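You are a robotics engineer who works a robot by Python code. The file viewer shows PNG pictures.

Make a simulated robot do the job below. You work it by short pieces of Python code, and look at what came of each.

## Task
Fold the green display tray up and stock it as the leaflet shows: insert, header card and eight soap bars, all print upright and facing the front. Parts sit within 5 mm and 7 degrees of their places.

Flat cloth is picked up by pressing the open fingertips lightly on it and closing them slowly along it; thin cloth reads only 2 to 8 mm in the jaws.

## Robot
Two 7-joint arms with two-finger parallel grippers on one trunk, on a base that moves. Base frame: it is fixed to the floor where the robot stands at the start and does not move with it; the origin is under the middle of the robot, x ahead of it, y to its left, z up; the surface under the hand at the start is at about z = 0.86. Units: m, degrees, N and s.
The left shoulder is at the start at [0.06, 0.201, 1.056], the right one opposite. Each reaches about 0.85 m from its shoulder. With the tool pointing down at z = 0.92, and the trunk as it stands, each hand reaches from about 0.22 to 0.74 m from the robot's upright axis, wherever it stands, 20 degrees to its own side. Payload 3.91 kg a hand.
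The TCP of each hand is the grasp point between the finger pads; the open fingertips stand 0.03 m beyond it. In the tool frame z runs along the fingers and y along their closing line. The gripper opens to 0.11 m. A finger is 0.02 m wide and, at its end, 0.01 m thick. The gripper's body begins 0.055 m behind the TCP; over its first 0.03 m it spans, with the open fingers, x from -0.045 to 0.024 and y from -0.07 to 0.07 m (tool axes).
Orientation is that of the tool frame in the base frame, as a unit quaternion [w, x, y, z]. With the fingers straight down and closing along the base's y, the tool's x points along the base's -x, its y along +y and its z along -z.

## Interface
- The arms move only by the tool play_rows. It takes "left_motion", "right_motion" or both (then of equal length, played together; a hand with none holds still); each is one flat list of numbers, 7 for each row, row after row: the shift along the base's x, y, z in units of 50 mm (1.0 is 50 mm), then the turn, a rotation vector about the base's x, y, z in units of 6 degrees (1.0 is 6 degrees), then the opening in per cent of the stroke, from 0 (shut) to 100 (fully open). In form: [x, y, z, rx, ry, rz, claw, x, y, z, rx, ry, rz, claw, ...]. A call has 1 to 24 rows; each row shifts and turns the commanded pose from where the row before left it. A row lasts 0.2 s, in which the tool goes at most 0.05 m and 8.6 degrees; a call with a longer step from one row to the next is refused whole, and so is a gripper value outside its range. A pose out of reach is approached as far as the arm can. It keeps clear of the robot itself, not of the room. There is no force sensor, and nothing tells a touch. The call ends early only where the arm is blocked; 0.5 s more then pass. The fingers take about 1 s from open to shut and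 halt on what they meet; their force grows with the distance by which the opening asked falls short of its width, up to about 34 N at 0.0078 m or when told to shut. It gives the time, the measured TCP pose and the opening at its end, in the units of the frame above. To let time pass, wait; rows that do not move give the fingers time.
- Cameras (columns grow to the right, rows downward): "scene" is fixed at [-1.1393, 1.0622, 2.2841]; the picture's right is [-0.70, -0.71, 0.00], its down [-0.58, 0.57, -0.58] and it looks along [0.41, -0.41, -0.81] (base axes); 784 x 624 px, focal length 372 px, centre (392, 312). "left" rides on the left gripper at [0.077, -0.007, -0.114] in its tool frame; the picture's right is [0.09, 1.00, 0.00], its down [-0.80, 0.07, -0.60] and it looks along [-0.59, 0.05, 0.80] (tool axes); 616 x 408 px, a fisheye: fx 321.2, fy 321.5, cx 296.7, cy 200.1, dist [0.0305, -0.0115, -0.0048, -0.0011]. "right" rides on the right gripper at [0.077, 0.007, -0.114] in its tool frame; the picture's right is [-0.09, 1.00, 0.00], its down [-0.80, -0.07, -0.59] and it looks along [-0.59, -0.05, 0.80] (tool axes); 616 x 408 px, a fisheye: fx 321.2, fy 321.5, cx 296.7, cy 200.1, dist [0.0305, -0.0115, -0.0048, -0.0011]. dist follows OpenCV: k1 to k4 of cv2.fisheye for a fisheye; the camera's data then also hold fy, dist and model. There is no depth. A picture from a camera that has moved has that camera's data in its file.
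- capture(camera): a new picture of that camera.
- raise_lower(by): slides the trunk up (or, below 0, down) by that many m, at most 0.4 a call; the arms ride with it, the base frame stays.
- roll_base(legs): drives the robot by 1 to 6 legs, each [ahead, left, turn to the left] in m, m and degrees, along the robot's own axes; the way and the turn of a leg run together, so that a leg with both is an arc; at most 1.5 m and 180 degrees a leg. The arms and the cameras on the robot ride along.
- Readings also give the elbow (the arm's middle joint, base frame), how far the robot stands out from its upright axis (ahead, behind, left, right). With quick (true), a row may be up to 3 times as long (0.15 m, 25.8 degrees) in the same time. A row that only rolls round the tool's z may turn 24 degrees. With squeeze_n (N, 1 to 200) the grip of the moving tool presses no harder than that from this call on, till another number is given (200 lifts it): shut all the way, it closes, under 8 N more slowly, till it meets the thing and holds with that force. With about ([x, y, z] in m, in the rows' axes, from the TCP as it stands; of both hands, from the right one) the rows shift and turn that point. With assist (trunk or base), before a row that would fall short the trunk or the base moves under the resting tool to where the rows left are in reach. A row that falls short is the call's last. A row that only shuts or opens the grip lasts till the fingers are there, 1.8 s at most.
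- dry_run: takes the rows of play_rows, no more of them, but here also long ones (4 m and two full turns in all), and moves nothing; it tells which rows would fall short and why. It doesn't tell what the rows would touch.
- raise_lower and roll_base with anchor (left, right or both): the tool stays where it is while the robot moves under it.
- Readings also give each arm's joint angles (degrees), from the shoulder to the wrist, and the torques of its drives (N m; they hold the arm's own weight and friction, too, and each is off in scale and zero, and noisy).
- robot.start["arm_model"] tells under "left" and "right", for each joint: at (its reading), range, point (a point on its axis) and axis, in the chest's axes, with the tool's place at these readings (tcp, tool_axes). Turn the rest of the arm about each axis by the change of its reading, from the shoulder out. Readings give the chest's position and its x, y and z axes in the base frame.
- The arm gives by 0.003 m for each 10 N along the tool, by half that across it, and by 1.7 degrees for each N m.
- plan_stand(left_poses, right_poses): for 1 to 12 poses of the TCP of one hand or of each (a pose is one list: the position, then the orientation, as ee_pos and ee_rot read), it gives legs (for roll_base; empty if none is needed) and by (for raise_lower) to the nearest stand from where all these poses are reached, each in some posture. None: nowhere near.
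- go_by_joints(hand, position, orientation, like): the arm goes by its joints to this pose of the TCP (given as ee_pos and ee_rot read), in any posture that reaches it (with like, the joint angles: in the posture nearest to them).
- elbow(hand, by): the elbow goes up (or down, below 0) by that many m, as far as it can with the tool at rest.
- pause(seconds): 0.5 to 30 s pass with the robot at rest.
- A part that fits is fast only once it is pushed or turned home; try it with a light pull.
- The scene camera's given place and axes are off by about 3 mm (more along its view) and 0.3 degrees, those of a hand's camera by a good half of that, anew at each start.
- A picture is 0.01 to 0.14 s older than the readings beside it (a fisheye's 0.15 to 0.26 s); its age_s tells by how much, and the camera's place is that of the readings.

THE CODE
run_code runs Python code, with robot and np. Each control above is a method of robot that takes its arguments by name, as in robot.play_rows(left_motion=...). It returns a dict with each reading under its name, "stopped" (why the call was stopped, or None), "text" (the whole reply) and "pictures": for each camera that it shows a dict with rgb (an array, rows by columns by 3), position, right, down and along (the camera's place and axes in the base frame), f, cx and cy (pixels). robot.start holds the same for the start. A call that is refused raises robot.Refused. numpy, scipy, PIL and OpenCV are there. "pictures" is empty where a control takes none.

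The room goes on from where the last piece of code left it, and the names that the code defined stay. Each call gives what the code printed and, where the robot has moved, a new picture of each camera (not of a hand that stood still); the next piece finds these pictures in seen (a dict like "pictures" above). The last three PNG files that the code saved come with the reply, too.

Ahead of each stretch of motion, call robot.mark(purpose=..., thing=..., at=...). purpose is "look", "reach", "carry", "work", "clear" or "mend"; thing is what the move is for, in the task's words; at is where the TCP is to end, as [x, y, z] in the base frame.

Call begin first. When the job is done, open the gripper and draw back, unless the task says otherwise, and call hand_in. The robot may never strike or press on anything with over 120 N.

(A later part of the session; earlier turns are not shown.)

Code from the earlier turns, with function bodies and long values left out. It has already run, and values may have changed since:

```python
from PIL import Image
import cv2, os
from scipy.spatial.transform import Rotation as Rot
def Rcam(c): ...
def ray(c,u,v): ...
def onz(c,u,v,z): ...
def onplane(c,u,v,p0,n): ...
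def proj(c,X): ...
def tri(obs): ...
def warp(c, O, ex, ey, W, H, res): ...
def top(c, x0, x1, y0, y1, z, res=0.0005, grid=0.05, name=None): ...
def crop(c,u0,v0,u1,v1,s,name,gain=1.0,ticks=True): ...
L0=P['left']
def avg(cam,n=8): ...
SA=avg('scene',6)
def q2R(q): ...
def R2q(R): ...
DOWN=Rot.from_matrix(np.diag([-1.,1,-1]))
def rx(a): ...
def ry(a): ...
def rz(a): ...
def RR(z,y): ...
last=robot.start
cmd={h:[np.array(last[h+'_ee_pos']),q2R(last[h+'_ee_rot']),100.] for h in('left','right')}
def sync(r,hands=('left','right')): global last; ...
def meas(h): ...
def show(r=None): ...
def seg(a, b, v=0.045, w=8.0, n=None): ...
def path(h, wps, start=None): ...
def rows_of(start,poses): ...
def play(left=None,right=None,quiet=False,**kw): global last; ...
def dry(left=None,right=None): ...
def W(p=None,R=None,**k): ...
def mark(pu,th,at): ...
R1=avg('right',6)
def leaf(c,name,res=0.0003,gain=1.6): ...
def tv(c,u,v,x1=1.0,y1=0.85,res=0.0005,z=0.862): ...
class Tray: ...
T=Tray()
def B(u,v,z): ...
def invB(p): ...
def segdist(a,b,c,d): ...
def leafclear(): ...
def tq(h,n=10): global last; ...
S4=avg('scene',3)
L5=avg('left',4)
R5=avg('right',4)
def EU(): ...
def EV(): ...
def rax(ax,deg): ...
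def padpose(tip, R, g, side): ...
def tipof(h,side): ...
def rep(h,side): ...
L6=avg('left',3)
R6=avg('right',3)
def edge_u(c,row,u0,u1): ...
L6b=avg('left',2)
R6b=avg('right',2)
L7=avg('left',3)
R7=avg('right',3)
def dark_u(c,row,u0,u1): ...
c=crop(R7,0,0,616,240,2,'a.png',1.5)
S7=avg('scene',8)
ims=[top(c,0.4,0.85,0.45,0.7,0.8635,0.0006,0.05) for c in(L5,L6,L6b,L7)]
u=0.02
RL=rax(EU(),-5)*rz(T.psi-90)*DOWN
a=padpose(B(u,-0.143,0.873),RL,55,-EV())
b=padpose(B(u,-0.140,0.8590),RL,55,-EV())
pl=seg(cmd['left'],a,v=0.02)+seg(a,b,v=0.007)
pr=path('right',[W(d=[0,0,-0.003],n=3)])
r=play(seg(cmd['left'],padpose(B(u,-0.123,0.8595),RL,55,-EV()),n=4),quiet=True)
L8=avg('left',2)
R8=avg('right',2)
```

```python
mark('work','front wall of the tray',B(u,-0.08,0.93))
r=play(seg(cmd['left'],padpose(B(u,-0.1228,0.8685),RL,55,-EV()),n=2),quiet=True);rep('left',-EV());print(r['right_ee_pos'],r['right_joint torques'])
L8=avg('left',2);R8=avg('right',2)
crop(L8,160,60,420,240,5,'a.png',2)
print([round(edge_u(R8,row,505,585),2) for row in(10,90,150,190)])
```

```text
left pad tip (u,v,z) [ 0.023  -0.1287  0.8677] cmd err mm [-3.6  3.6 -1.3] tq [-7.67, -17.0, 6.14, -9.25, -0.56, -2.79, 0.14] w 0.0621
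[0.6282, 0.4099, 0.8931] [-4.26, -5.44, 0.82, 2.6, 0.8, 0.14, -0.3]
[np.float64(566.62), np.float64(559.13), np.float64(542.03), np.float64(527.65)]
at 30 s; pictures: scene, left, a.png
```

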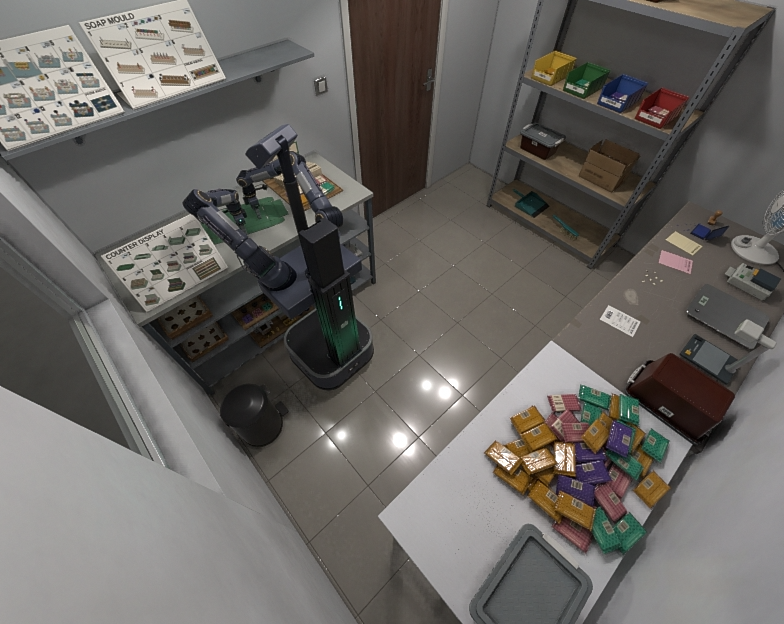

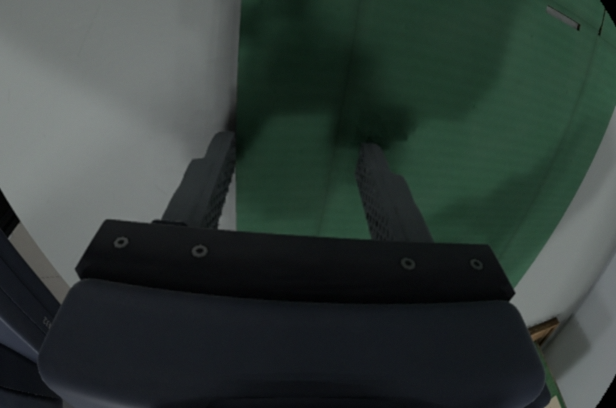

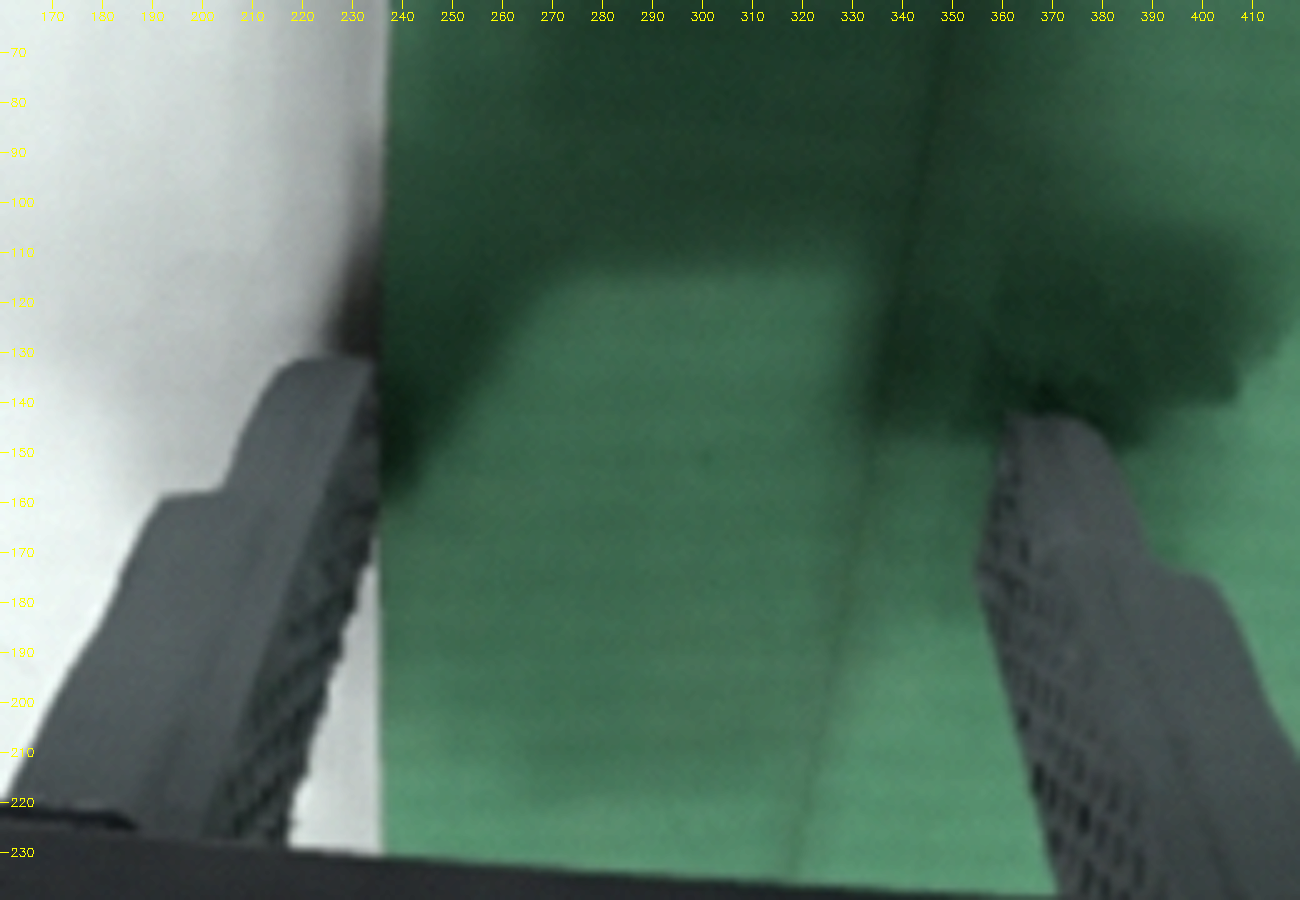

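```python
pts=[(-0.1212,0.877),(-0.118,0.885),(-0.1135,0.892),(-0.108,0.898),(-0.100,0.902),(-0.092,0.903),(-0.084,0.902)]
ps=[padpose(B(u,v,z),RL,55,-EV()) for v,z in pts]
r=play(ps,quiet=True);rep('left',-EV());print(r['right_ee_pos'],r['right_joint torques'])
L8=avg('left',2);R8=avg('right',2)
a=crop(L8,0,0,616,240,2,'a.png',2);c=crop(R8,0,0,616,300,2,'a.png',1.5)
Image.fromarray(np.vstack([a,c])).save('a.png')
```

```text
left pad tip (u,v,z) [ 0.018  -0.0851  0.9031] cmd err mm [-1.7 -1.7  1.1] tq [-5.25, -15.61, 3.42, -4.6, -0.09, -0.14, 0.03] w 0.0603
[0.6282, 0.4098, 0.8931] [-3.85, -4.82, 0.46, 2.1, 0.69, 0.31, -0.32]
at 32 s; pictures: scene, left, a.png
```

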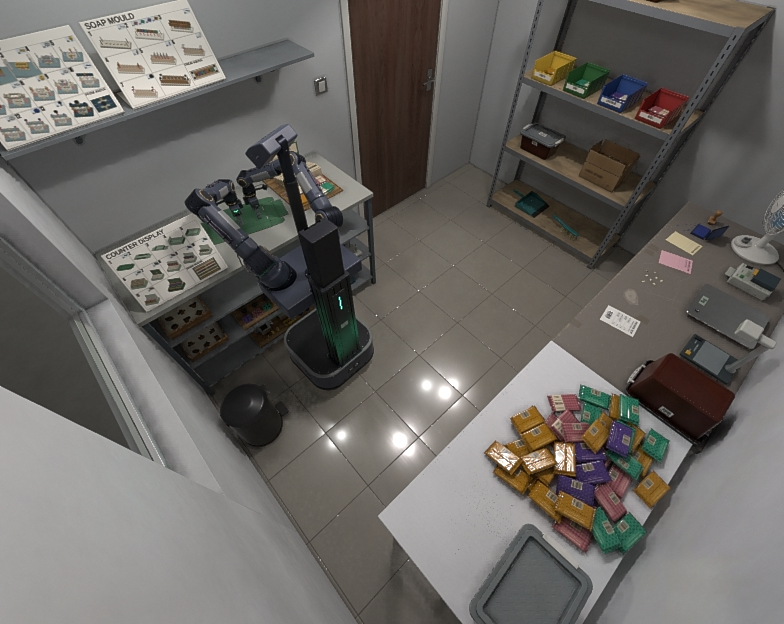

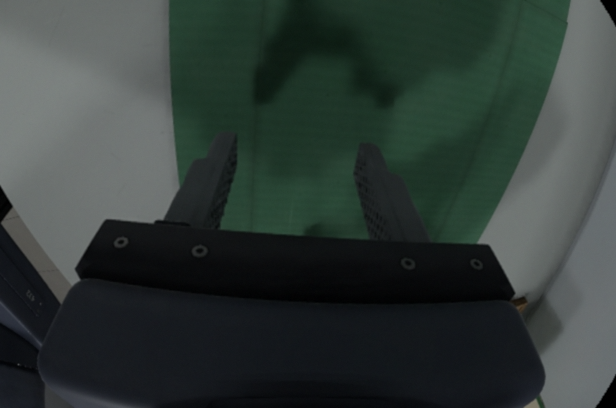

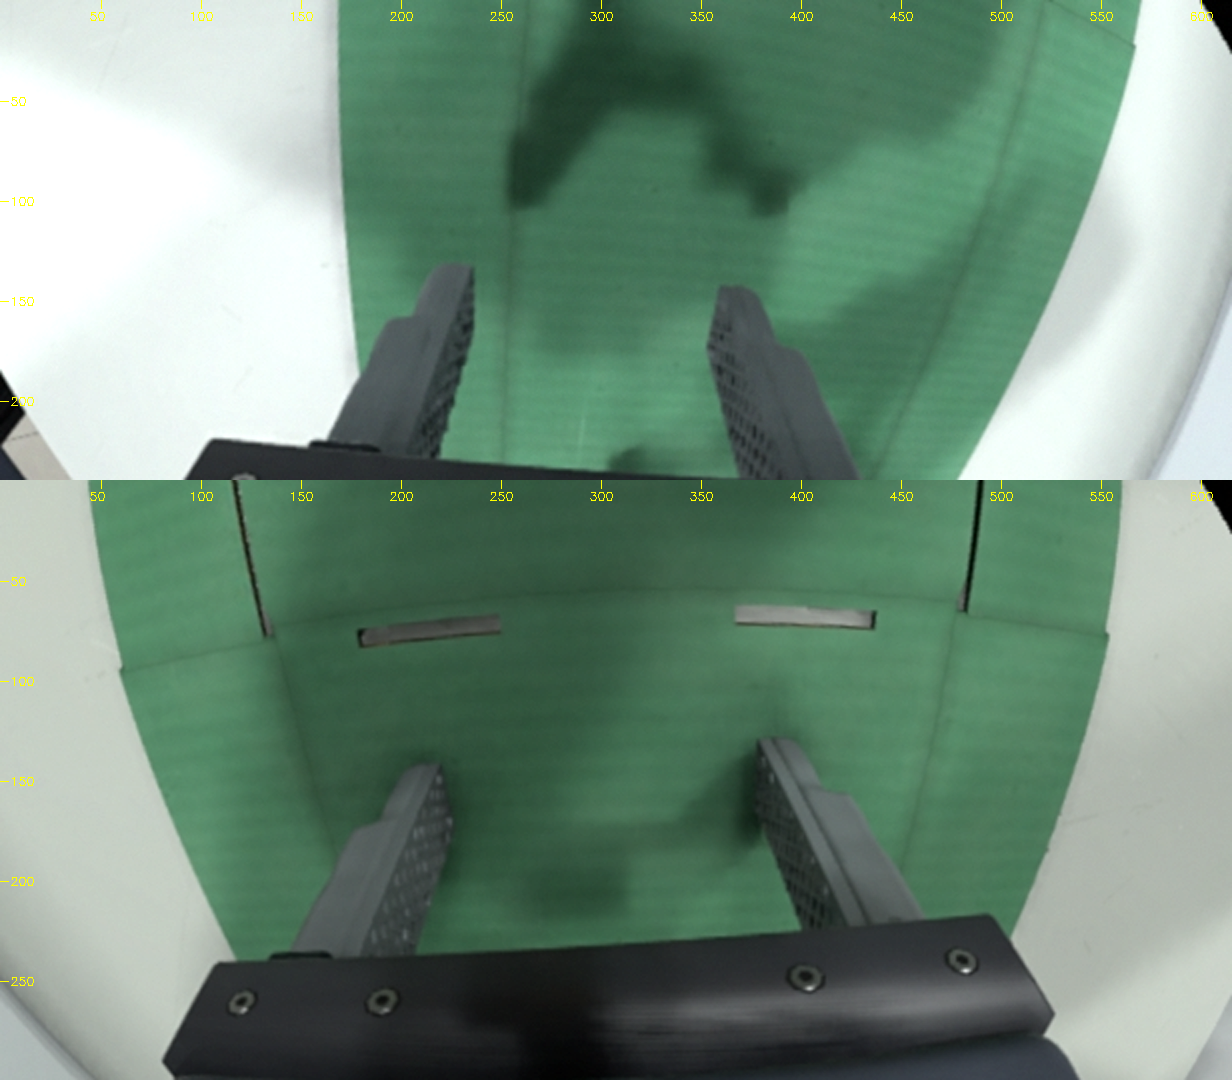

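```python
AM=robot.start['arm_model']
def fk(h,q,r=None):
    r=r or last; m=AM[h]; Rm=Rot.identity(); t=np.zeros(3); P_=[];A_=[]
    for i in range(7):
        p=Rm.apply(m['point'][i])+t; a=Rm.apply(m['axis'][i]); P_.append(p);A_.append(a)
        dR=Rot.from_rotvec(a/np.linalg.norm(a)*np.radians(q[i]-m['at'][i])); t=dR.apply(t-p)+p; Rm=dR*Rm
    tcp=Rm.apply(m['tcp'])+t; ax=Rm.apply(m['tool_axes']).T
    Cx=np.array(r['chest axes']).T; c0=np.array(r['chest position'])
    return np.array(P_)@Cx.T+c0,np.array(A_)@Cx.T,Cx@tcp+c0,Cx@ax
def force(h,q,dtau,off=(0,0,0.03)):
    P_,A_,tcp,ax=fk(h,q); x=tcp+ax@np.array(off)
    J=np.cross(A_,x-P_); w=np.array([1/.4,1/.5,1/.3,1/.3,1/.1,1/.1,1/.1])
    f=np.linalg.lstsq(J*w[:,None],np.array(dtau)*w,rcond=None)[0]
    return f,J@f-dtau
print(fk('left',last['left_joint angles'])[2],last['left_ee_pos'])
q=[-0.9, 48.6, 22.3, 92.1, -47.0, 54.1, -58.5]
free=np.array([-4.9,-14.4,3.42,-4.3,0,-0.1,0.0])
for t in([-7.62, -15.19, 5.63, -9.06, -0.59, -3.38, 0.24],[-7.67, -17.0, 6.14, -9.25, -0.56, -2.79, 0.14],[-4.38, -12.57, 3.05, -6.36, -0.55, -1.33, 0.0],[-4.69, -12.7, 3.06, -3.17, 0.25, 0.4, -0.1]):
    f,e=force('left',q,np.array(t)-free);print(f,np.round(e,2))
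print([round(edge_u(R8,row,505,585),2) for row in(10,90,150,190)])
print([invB(onz(L8,edge_u(L8,row,150,200),row,0.8635))[:2] for row in(10,50,100)],[invB(onz(L8,dark_u(L8,row,245,275),row,0.8635))[:2] for row in(10,30,130,200)],invB(L8['position']))
```

```text
[0.5918 0.5306 0.9374] [0.5916, 0.5302, 0.9356]
[12.0922 -7.97   -2.0779] [ 0.22  0.21  0.41  0.15 -0.09  0.02 -0.24]
[ 9.904  -6.2845  3.1587] [ 0.07  0.02  0.23  0.19 -0.07  0.   -0.14]
[ 6.4795 -1.9629 -5.6844] [-0.18 -0.55 -0.06  0.49 -0.07 -0.06 -0.  ]
[-2.2316  0.4365 -1.9072] [ 0.17 -0.46 -0.11  0.19  0.03 -0.05  0.1 ]
[np.float64(560.38), np.float64(551.82), np.float64(534.94), np.float64(520.81)]
[array([ 0.0868, -0.1269]), array([ 0.0635, -0.1274]), array([ 0.0325, -0.1282])] [array([ 0.0862, -0.0744]), array([ 0.0748, -0.0749]), array([ 0.0129, -0.0761]), array([-0.0418, -0.0775])] [ 0.0967 -0.0727  1.049 ]
at 32 s; pictures: none, as the robot has not moved
```

```python
a=top(R8,0.45,0.8,0.28,0.52,0.8625,0.0004,0.05);b=top(L8,0.47,0.82,0.40,0.64,0.8635,0.0004,0.05)
Image.fromarray(np.clip(np.hstack([b*1.8,a*1.4]),0,255).astype(np.uint8)).save('a.png')
top(L0,0.28,0.62,0.62,0.86,0.8605,0.0004,0.05,'b.png')
top(R1,0.28,0.68,0.15,0.82,0.8605,0.0005,0.05,'c.png')
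```

```text
Traceback (most recent call last):
  File "code27", line 3, in <module>
    Image.fromarray(np.clip(np.hstack([b*1.8,a*1.4]),0,255).astype(np.uint8)).save('a.png')
                            ~~~~~~~~~^^^^^^^^^^^^^^^
ValueError: all the input array dimensions except for the concatenation axis must match exactly, but along dimension 0, the array at index 0 has size 874 and the array at index 1 has size 875
at 32 s; pictures: none, as the robot has not moved
```

```python
def join(ims,name,ax=1,gain=1.0):
    if ax==1:
        H=max(i.shape[0] for i in ims); ims=[np.pad(i,((0,H-i.shape[0]),(0,0),(0,0))) for i in ims]
    else:
        Wd=max(i.shape[1] for i in ims); ims=[np.pad(i,((0,0),(0,Wd-i.shape[1]),(0,0))) for i in ims]
    Image.fromarray(np.clip(np.concatenate(ims,ax)*gain,0,255).astype(np.uint8)).save(name)
join([b*1.8,a*1.4],'a.png')
top(L0,0.28,0.62,0.62,0.86,0.8605,0.0004,0.05,'b.png')
top(R1,0.28,0.68,0.15,0.82,0.8605,0.0005,0.05,'c.png')
```

```text
at 32 s; pictures: a.png, b.png, c.png
```

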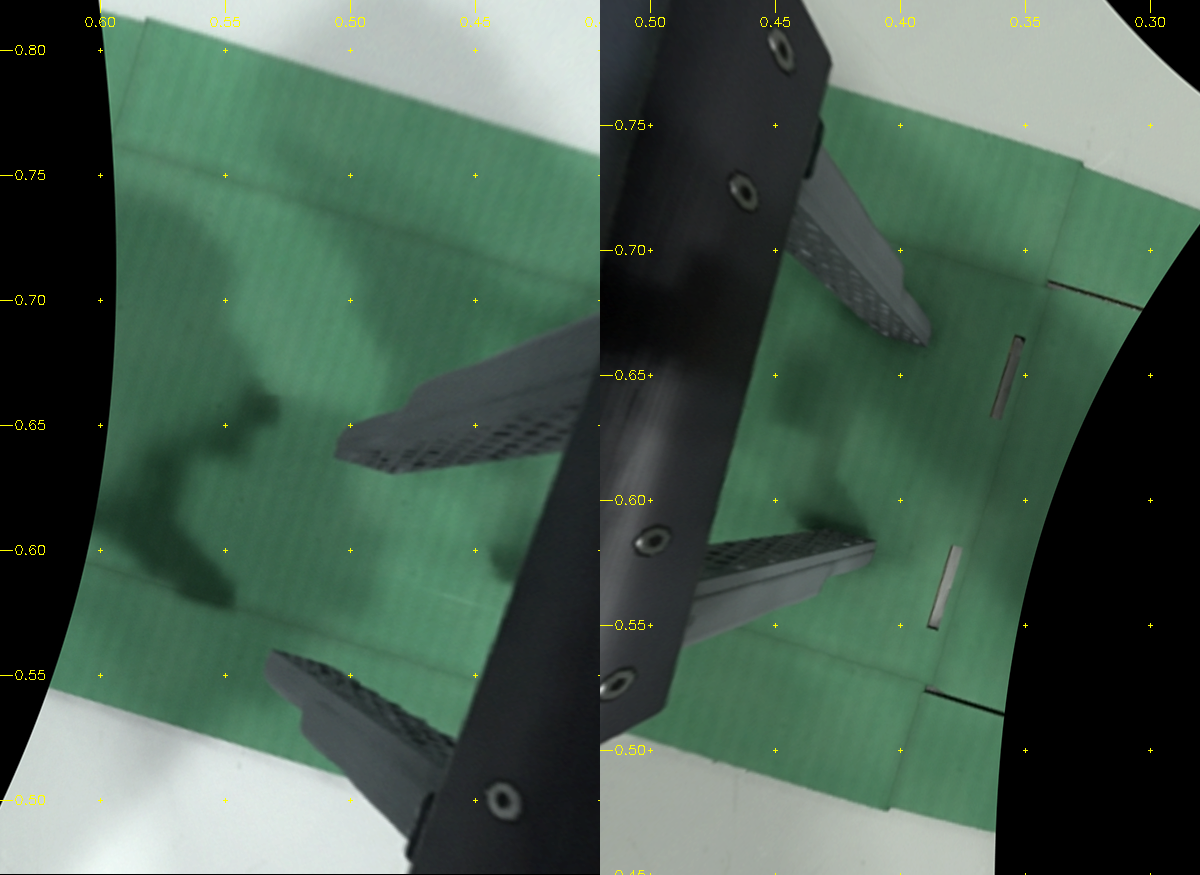

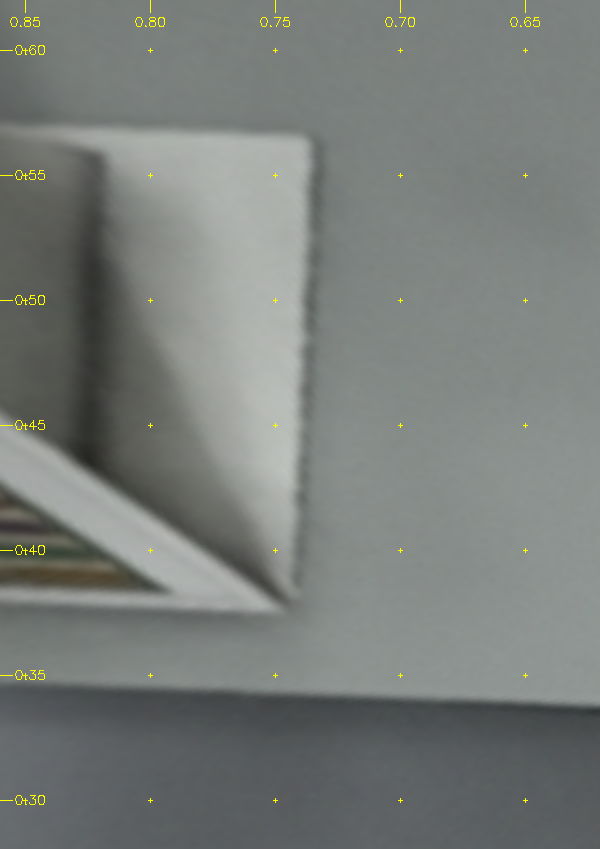

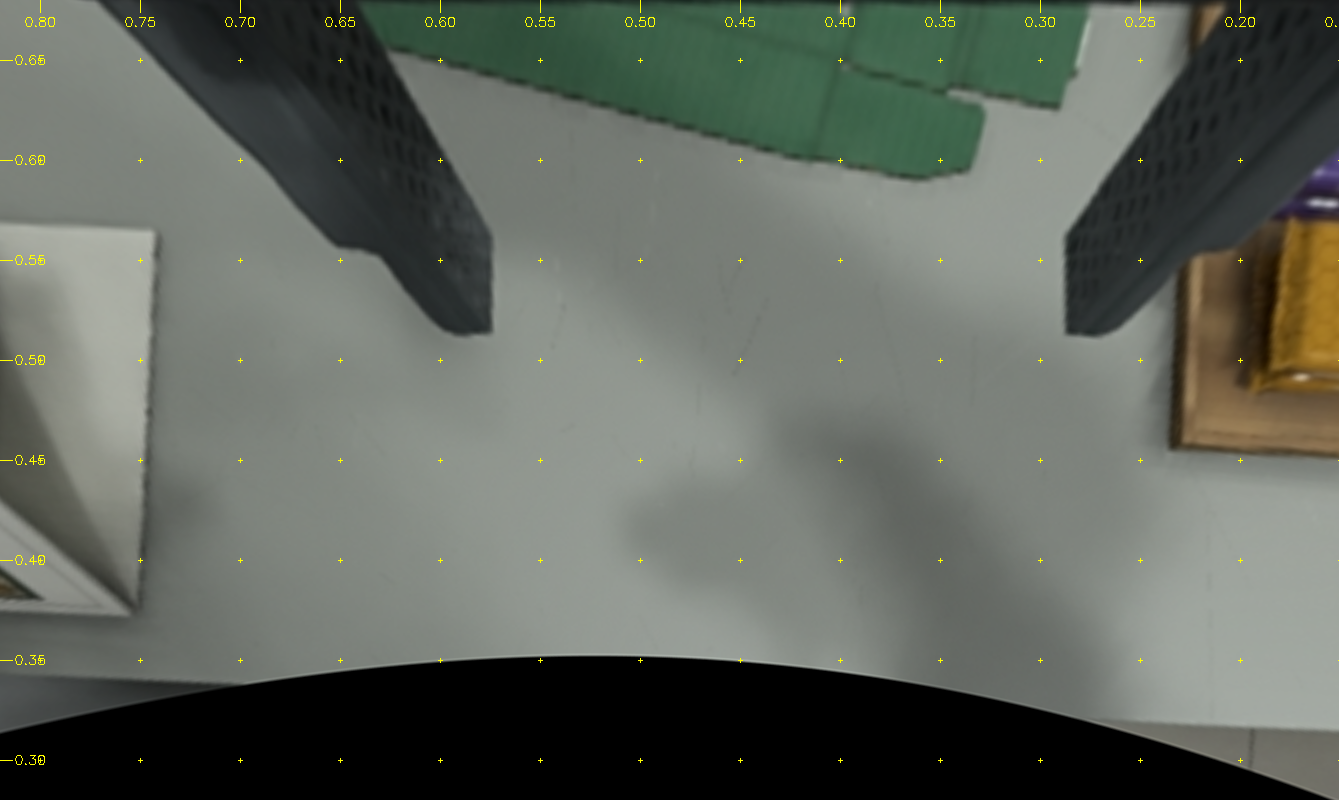

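```python
T.c=np.array([0.643,0.492]);T.psi=-16.8
rel=invB(meas('right')[0]);print(rel);R_rel=rz(-T.psi)*cmd['right'][1]
zc=cmd['right'][0][2]+0.003
def hp(c,psi):
    T.c=np.array(c);T.psi=psi; return [B(rel[0],rel[1],zc),rz(psi)*R_rel,cmd['right'][2]]
a=hp([0.652,0.481],-2.3); a[1]=rz(0.8)*a[1]
b=hp([0.386,0.4915],-2.3)
pr=seg(cmd['right'],a,n=5)+seg(a,b,v=0.022)
pl=path('left',[W(d=[-0.02,0.03,0.05],n=2),W([0.43,0.60,1.03],ry(-25)*DOWN,g=30,n=13)])
dry(pl,None);dry(None,pr)
mark('work','green display tray',b[0])
r=play(pl,pr[:5]+[pr[4]]*0+pr[5:])
L9=avg('left',3);R9=avg('right',3);S9=avg('scene',3)
a=top(R9,0.22,0.58,0.2,0.5,0.8625,0.0005,0.05);b=top(L9,0.22,0.58,0.4,0.8,0.8635,0.0005,0.05)
join([b*1.6,a*1.3],'a.png')
```

```text
[-0.083   0.0096  0.8931]
every row is in reach
every row is in reach
t 36.6 stopped None
left [0.4298 0.5998 1.0332] err mm [-0.2 -0.2  3.2] deg [-0.2  0.2 -0.2] w 0.0334 
   q [-18.5, 6.0, 8.8, 125.8, -45.3, 42.4, 55.0] elbow [0.1359, 0.7759, 1.374] tq [-2.06, -4.57, 1.8, -6.01, -0.12, -0.17, -0.05]
right [0.3964 0.4095 0.8925] err mm [4.1 1.3 6.5] deg [ 0.2 -0.2  0.3] w 0.0785 
   q [-0.6, 40.3, 32.3, 120.0, -53.3, 49.7, -18.1] elbow [0.3229, 0.1818, 1.2971] tq [-2.35, -5.17, 0.18, 2.62, 0.78, 0.55, -0.12]
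at 37 s; pictures: scene, right, left, a.png
```

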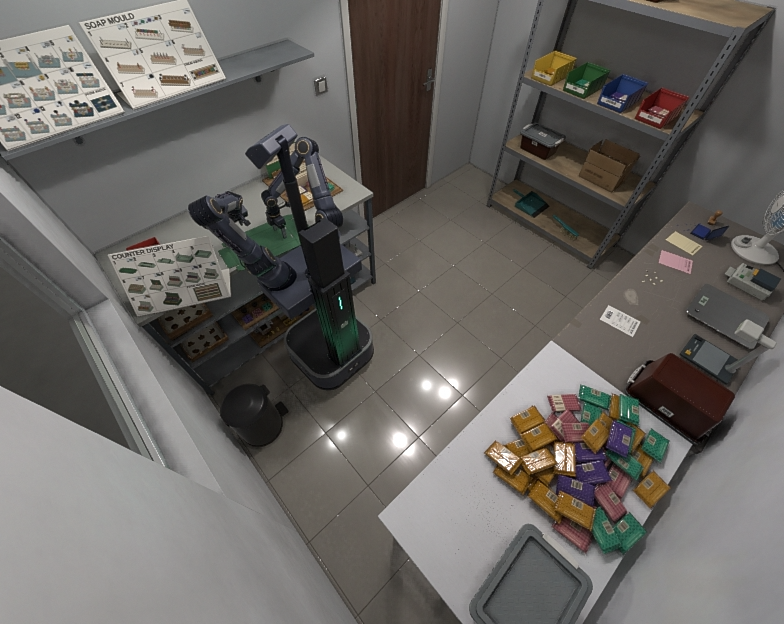

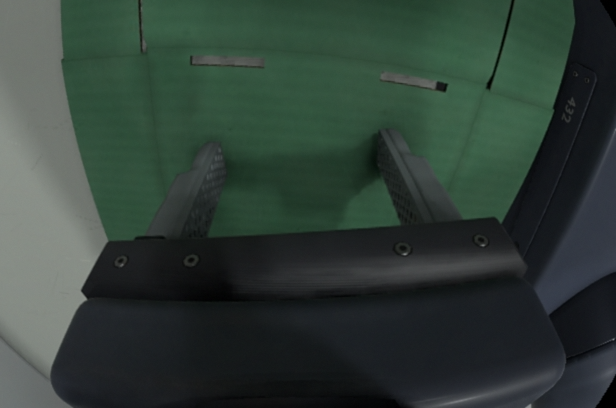

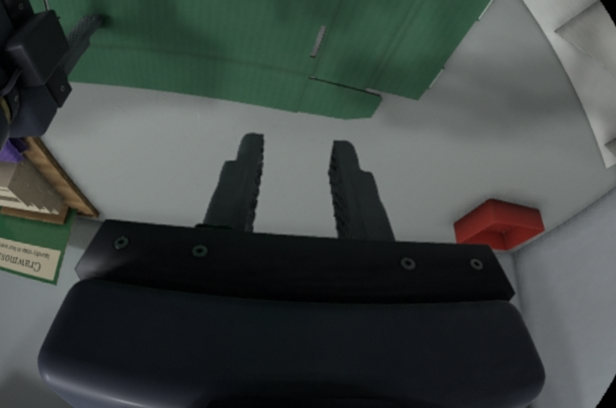

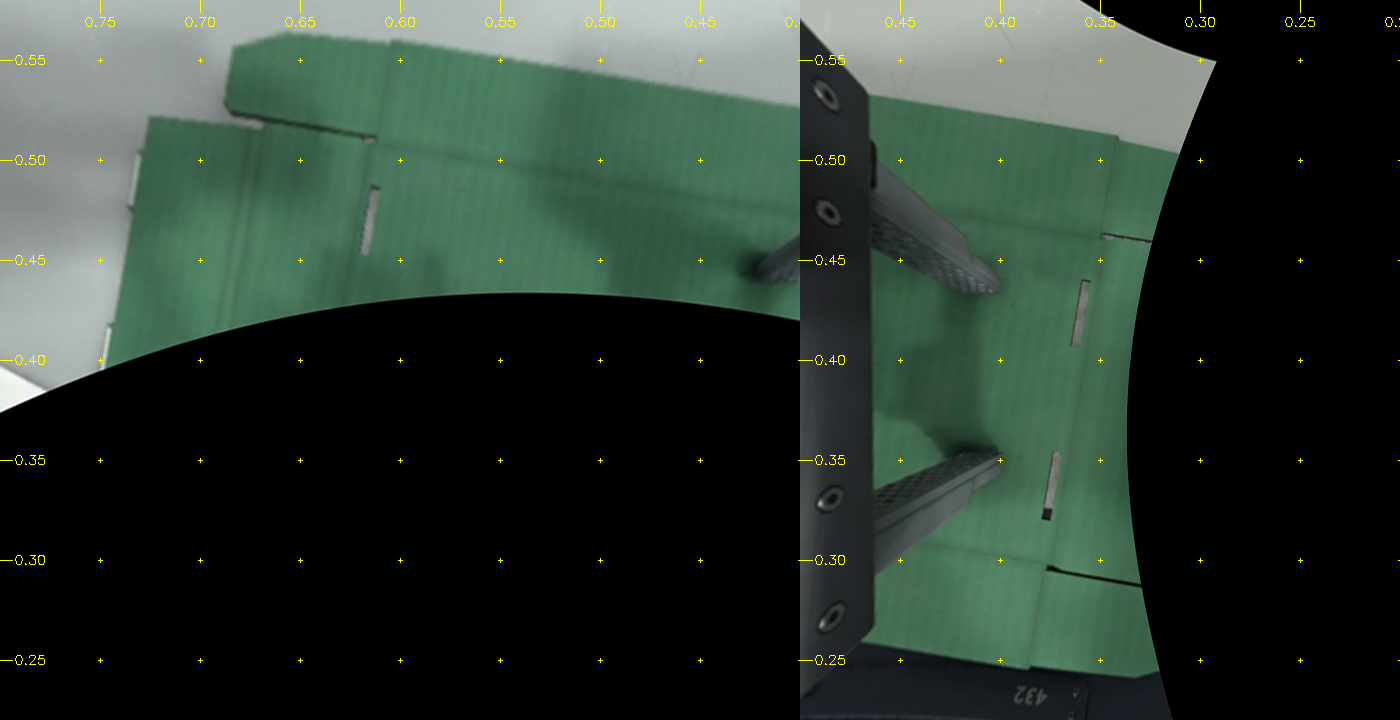

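```python
S9=avg('scene',6)
crop(S9,90,200,260,335,8,'a.png')
crop(L9,400,0,616,200,5,'b.png',1.5)
top(S9,0.15,0.75,0.4,1.3,0.862,0.0007,0.05,'c.png')
```

```text
at 37 s; pictures: a.png, b.png, c.png
```

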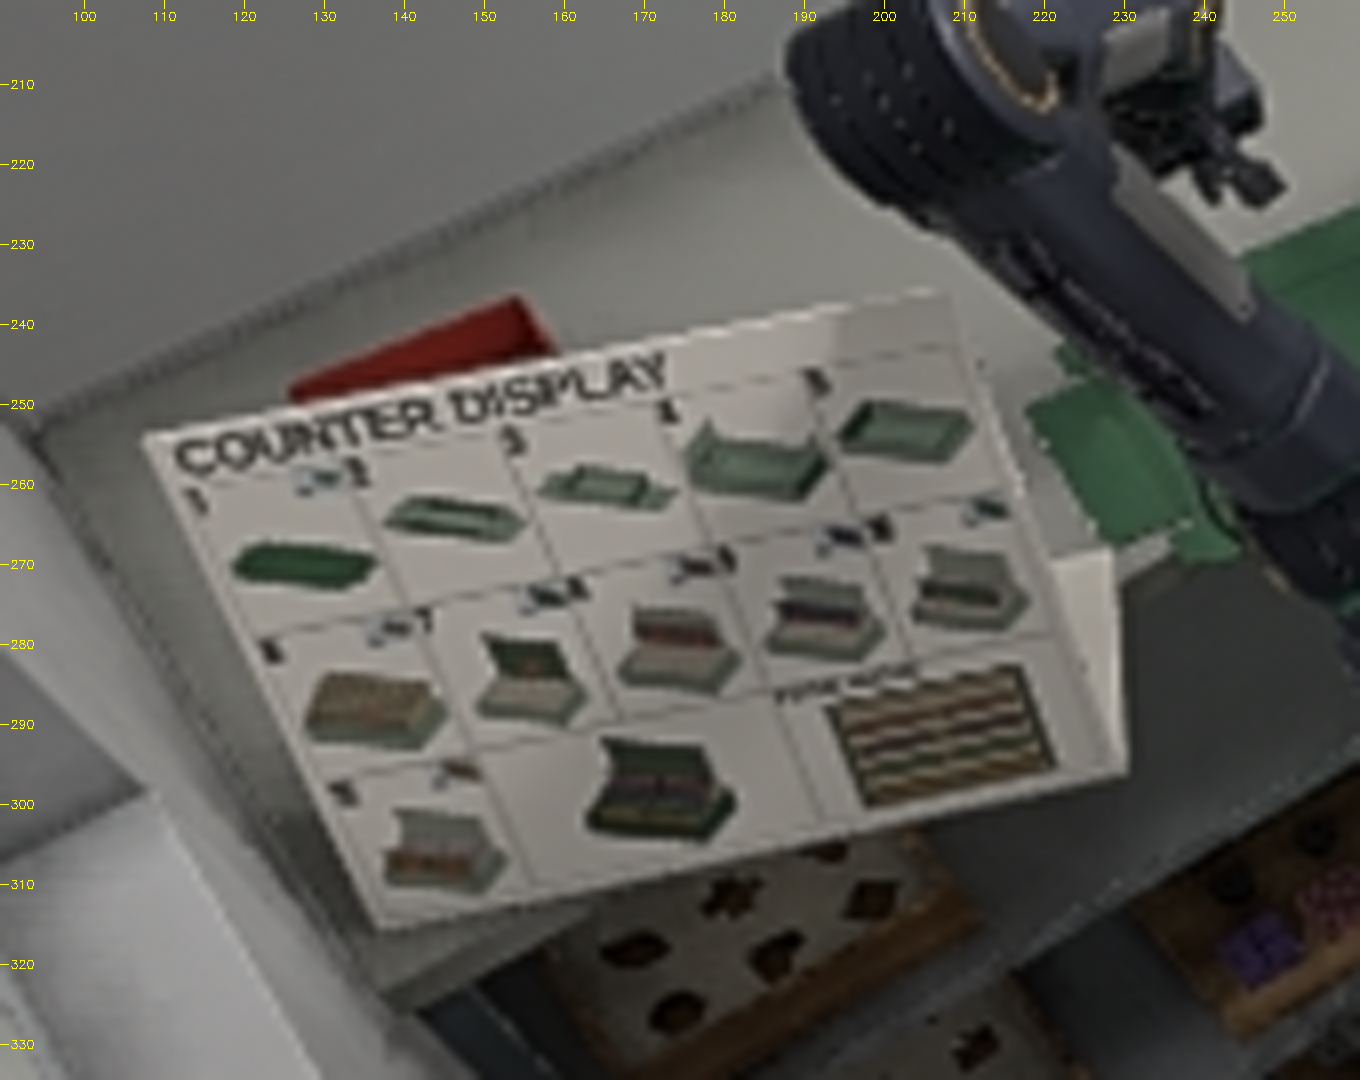

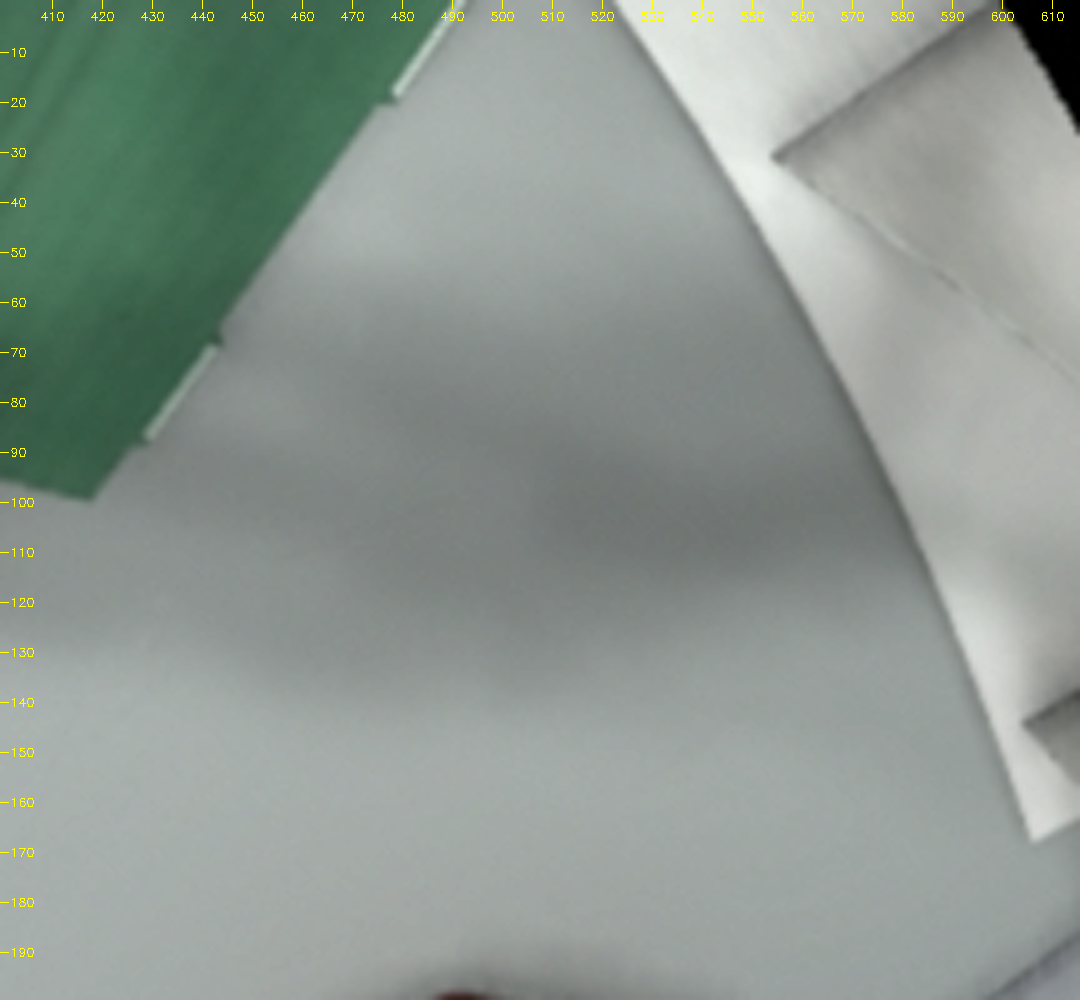

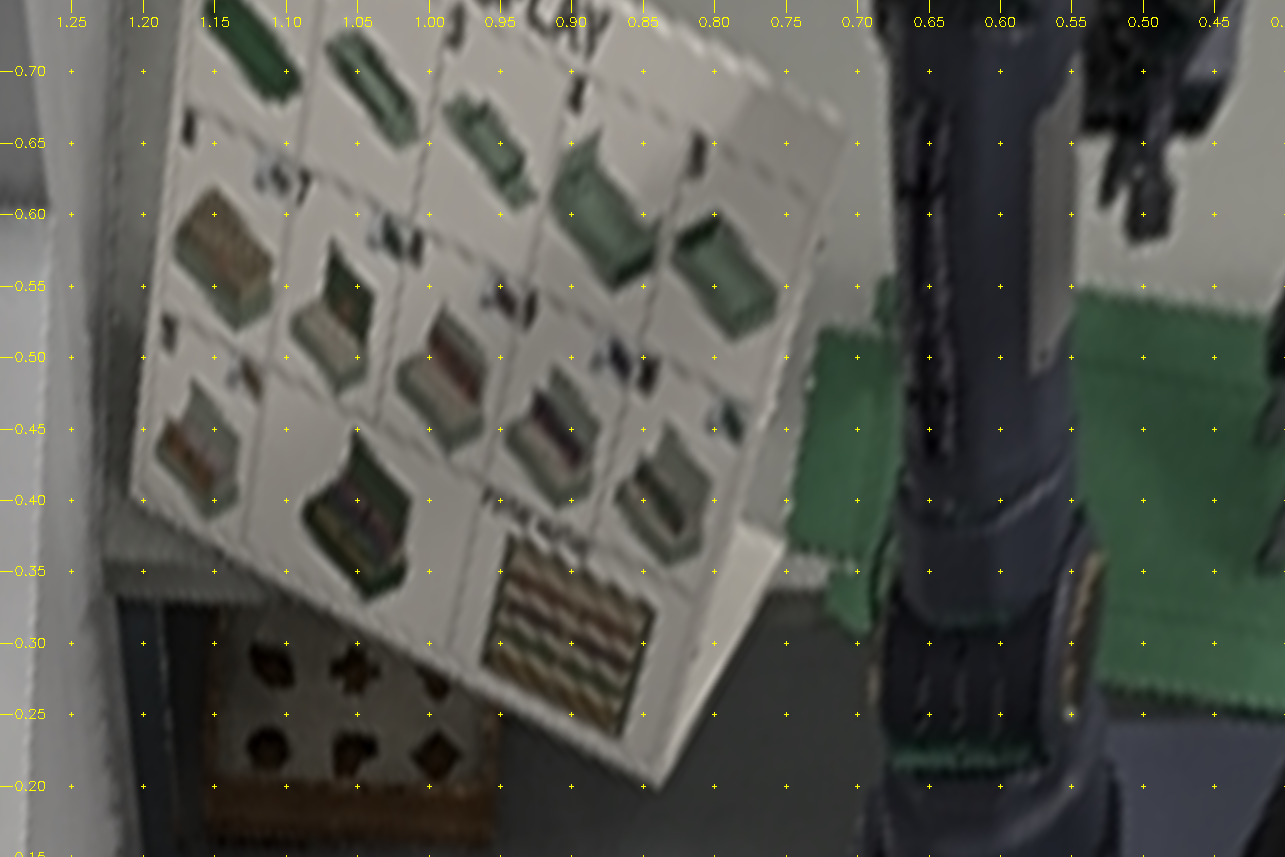

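```python
o={'BR':onz(SA,227.8,266.6,0.8624),'BL':onz(SA,146,312.3,0.8624),'TR':onz(SA,193,212,1.122),'TL':onz(SA,100.3,255.5,1.122)}
nw={'BR':onz(S9,230.6,296.3,0.8624),'BL':onz(S9,137,316,0.8624),'TR':onz(S9,207,235.5,1.122),'TL':onz(S9,107.3,254,1.122)}
for k in o: print(k,o[k],nw[k])
def lframe(d):
    e=(d['BL']-d['BR'])+(d['TL']-d['TR']);e/=np.linalg.norm(e); s=(d['TR']-d['BR'])+(d['TL']-d['BL']); s-=e*(s@e); s/=np.linalg.norm(s)
    return (d['TR']+d['TL'])/2,e,s,np.cross(e,s)
mo,eo,so,no=lframe(o);mn,en,sn,nn=lframe(nw)
print(mo,eo,so,no,np.degrees(np.arctan2(-eo[0],eo[1])));print(mn,en,sn,nn,np.degrees(np.arctan2(-en[0],en[1])))
for sg in(1,-1):
    Rg=RR(-sn,sg*nn);print('cam side',Rg.apply([1,0,0]))
    pre=mn+sn*0.06-en*0.03
    pl=path('left',[W([0.44,0.62,1.22],n=1,w=400),W(pre+[0,-0.08,0.03],Rg,n=1),W(pre,n=1),W(mn-sn*0.015-en*0.03,n=1),W(mo-so*0.015-eo*0.03,RR(-so,sg*no),n=1)])
    dry(pl)
```

```text
BR [0.3792 0.7471 0.8624] [0.1972 0.8384 0.8624]
BL [0.3924 1.1705 0.8624] [0.4012 1.2095 0.8624]
TR [0.5293 0.74   1.122 ] [0.3356 0.7729 1.122 ]
TL [0.5458 1.1612 1.122 ] [0.5337 1.1363 1.122 ]
[0.5376 0.9506 1.122 ] [0.0352 0.9994 0.    ] [ 0.5048 -0.0178  0.8631] [ 0.8625 -0.0303 -0.5051] -2.014632949401565
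[0.4347 0.9546 1.122 ] [0.4802 0.8772 0.    ] [ 0.4435 -0.2428  0.8628] [ 0.7568 -0.4143 -0.5056] -28.698631570022695
cam side [0.4802 0.8772 0.    ]
left hand would fall short: row 5 (row 5: joint 6 at its end (1 is at the shoulder); short by 0.019 m and 5.0 degrees; the last pose is in reach with the trunk moved by 0.05 m; with assist the robot looks for a place from which the rows are in reach)
cam side [-0.4802 -0.8772 -0.    ]
left hand would fall short: row 5 (row 5: joint 6 at its end (1 is at the shoulder); short by 0.02 m and 5.0 degrees; the last pose is in reach with the trunk moved by 0.05 m; with assist the robot looks for a place from which the rows are in reach)
at 37 s; pictures: scene
```

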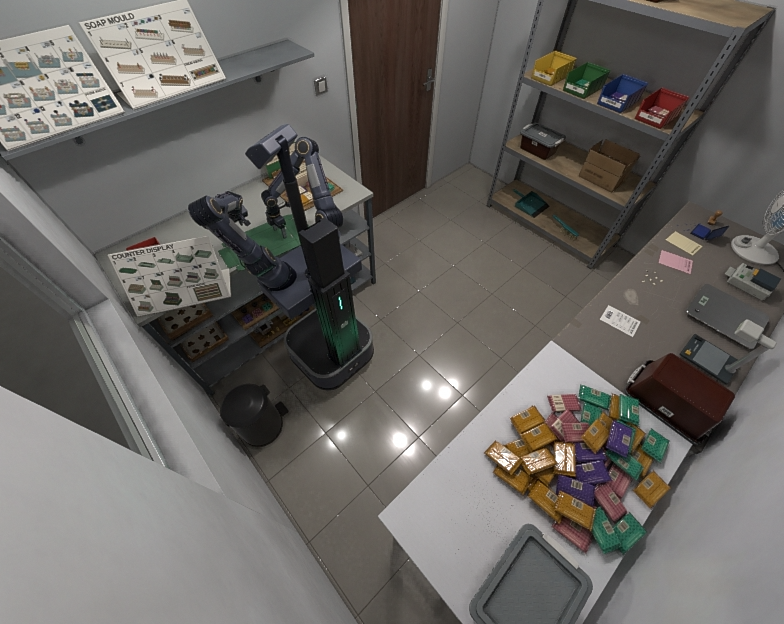

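```python
def lpose(m,e,s,n,back,sg=1,g=55,al=-0.035,t=25):
    z=-s*np.cos(np.radians(t))+e*np.sin(np.radians(t))
    return [m+e*al-s*0.004+n*0.0015-z*back,RR(z,sg*n),g]
pre=lpose(mn,en,sn,nn,0.06);gr=lpose(mn,en,sn,nn,0);fin=lpose(mo,eo,so,no,0)
up=[np.array([0.47,0.62,1.21]),rz(-45)*ry(-5)*DOWN,55]
dry([up,pre,gr,fin,lpose(mo,eo,so,no,0.07)])
mid=[np.array([0.47,0.78,1.225]),Rot.from_rotvec(0.55*(pre[1]*up[1].inv()).as_rotvec())*up[1],55]
pl=seg(cmd['left'],up)+seg(up,mid)+seg(mid,pre,v=0.03)
print(len(pl));dry(pl[:24])
```

```text
left hand would fall short: row 5 (row 5: joint 6 at its end (1 is at the shoulder); short by 0.007 m and 0.0 degrees; the last pose is in reach with the trunk moved by 0.05 m; with assist the robot looks for a place from which the rows are in reach)
20
every row is in reach
at 37 s; pictures: scene
```

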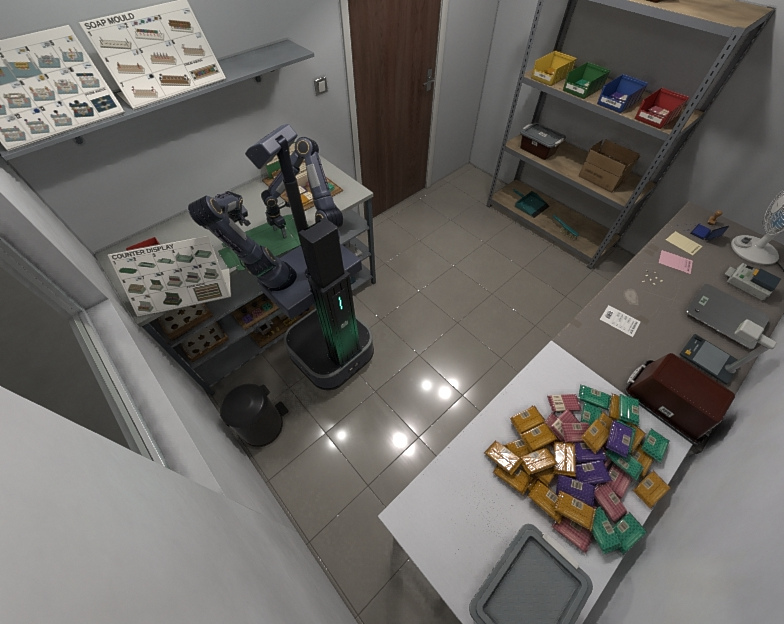

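```python
mark('mend','leaflet stand',pre[0])
r=play(pl)
L10=avg('left',3)
im=L10['rgb'].copy()
for t in np.linspace(-0.21,0.21,43):
    uv=proj(L10,mn+en*t); cv2.circle(im,(int(uv[0]),int(uv[1])),1,(255,0,0),-1)
Image.fromarray(cv2.resize(im,None,fx=2,fy=2)).save('a.png')
```

```text
t 41.5 stopped None
left [0.4307 0.8882 1.1651] err mm [ 1.6 -0.6  0.4] deg [ 0.1  0.3 -0.1] w 0.0602 
   q [4.0, 9.9, 5.2, 88.6, -56.9, 97.8, -122.0] elbow [0.1592, 0.7882, 1.3681] tq [-2.89, -8.6, 1.86, -5.97, -0.56, 0.35, 0.06]
right [0.3962 0.4095 0.8925] err mm [3.9 1.3 6.5] deg [ 0.1 -0.1  0.3] w 0.0786 
   q [-0.7, 40.3, 32.3, 120.0, -53.3, 49.7, -18.1] elbow [0.3229, 0.1818, 1.2971] tq [-3.14, -4.38, 0.68, 2.3, 0.84, 0.19, -0.04]
at 42 s; pictures: scene, left, a.png
```

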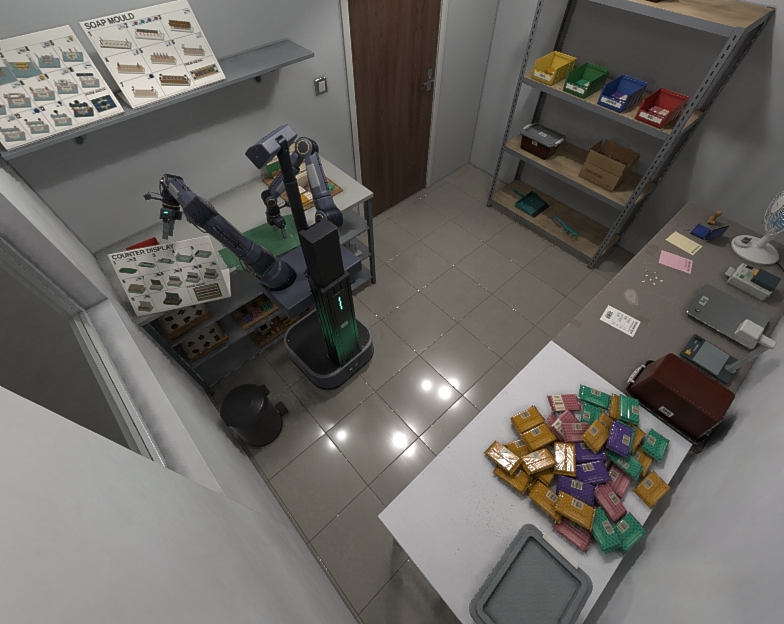

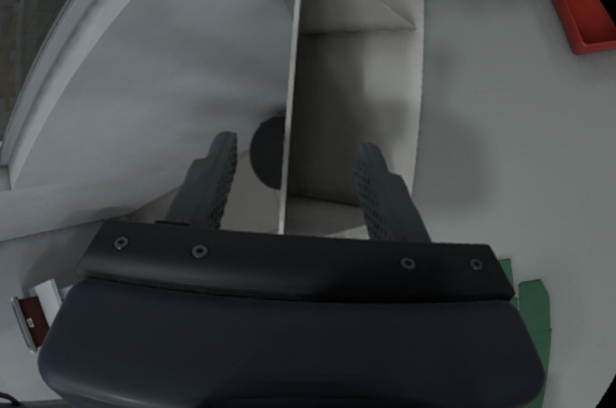

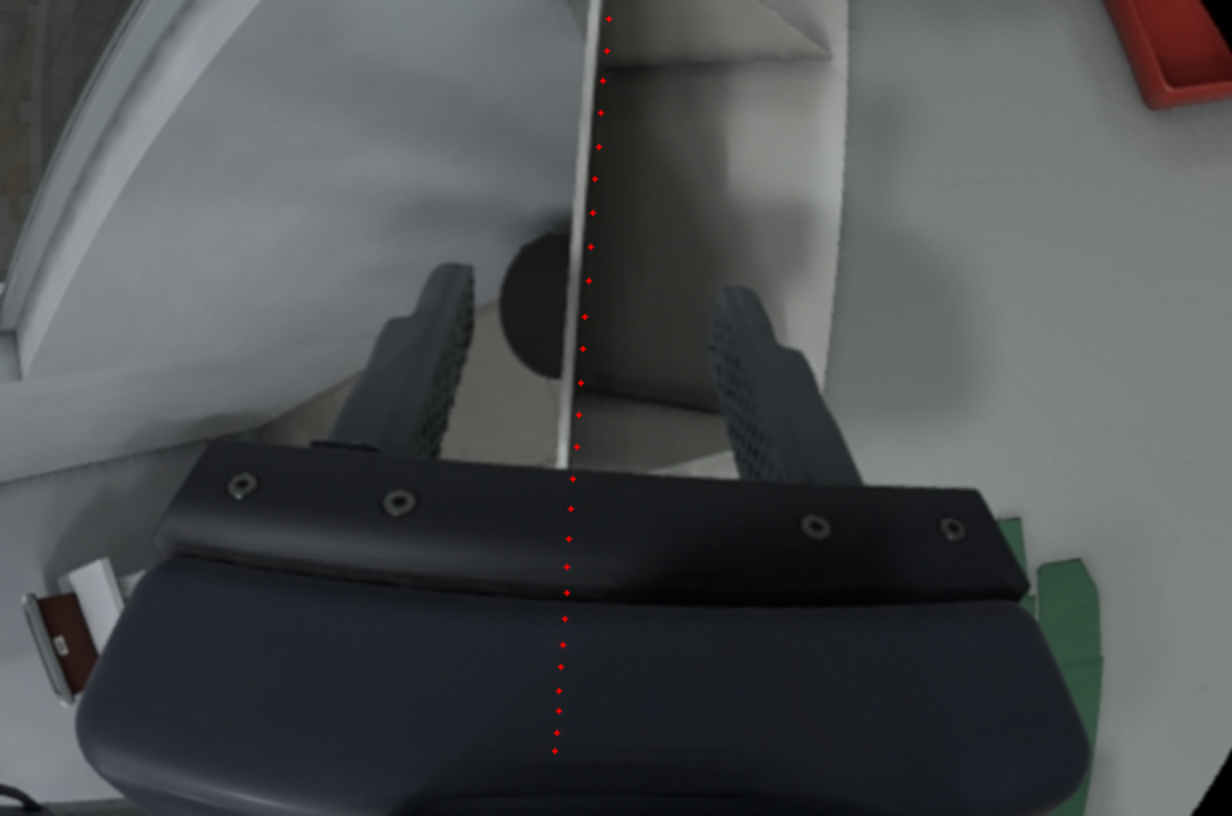

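```python
gr=lpose(mn-nn*0.0048,en,sn,nn,0,g=30)
mark('mend','leaflet stand',gr[0])
r=play(seg(cmd['left'],gr,v=0.015)+seg(gr,[gr[0],gr[1],0],n=3),squeeze_n=25)
p=cmd['right'][0]+[0.002,-0.035,0]
mark('mend','green display tray',p)
r=play(right=path('right',[W(p,v=0.012)]))
L11=avg('left',2);R11=avg('right',3);S11=avg('scene',3)
top(S11,0.15,0.75,0.15,1.3,0.862,0.0008,0.05,'c.png')
top(R11,0.22,0.58,0.2,0.5,0.8625,0.0005,0.05,'b.png')
```

```text
t 44.9 stopped None
left [0.4148 0.9259 1.1227] err mm [ 1.2 -0.3  2.5] deg [ 0.1 -0.1  0.1] w 0.0027 
   q [9.2, 8.7, 1.7, 95.3, -57.8, 87.5, -121.7] elbow [0.1532, 0.7922, 1.3678] tq [-2.72, -7.0, 2.14, -5.48, -0.27, 0.07, -0.07]
right [0.396  0.4096 0.8925] err mm [3.7 1.4 6.5] deg [ 0.1 -0.1  0.3] w 0.0786 
   q [-0.7, 40.3, 32.3, 120.0, -53.3, 49.7, -18.1] elbow [0.3229, 0.1818, 1.2971] tq [-2.82, -4.51, 0.79, 2.38, 0.9, 0.16, -0.1]
t 45.9 stopped None
left [0.4143 0.9262 1.1226] err mm [ 0.7 -0.   2.4] deg [-0.1 -0.2  0.1] w 0.0031 
   q [9.2, 8.7, 1.7, 95.2, -57.7, 87.4, -121.7] elbow [0.1538, 0.7911, 1.3683] tq [-2.46, -7.23, 1.66, -5.36, -0.46, -0.02, -0.08]
right [0.3958 0.3771 0.8931] err mm [1.5 3.9 7.1] deg [0.6 0.  0.1] w 0.0788 
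   q [4.9, 36.8, 32.0, 122.7, -52.9, 47.9, -23.3] elbow [0.3073, 0.159, 1.306] tq [-0.22, -5.62, -2.73, -0.07, -0.55, 1.15, -0.02]
at 46 s; pictures: scene, right, left, c.png, b.png
```

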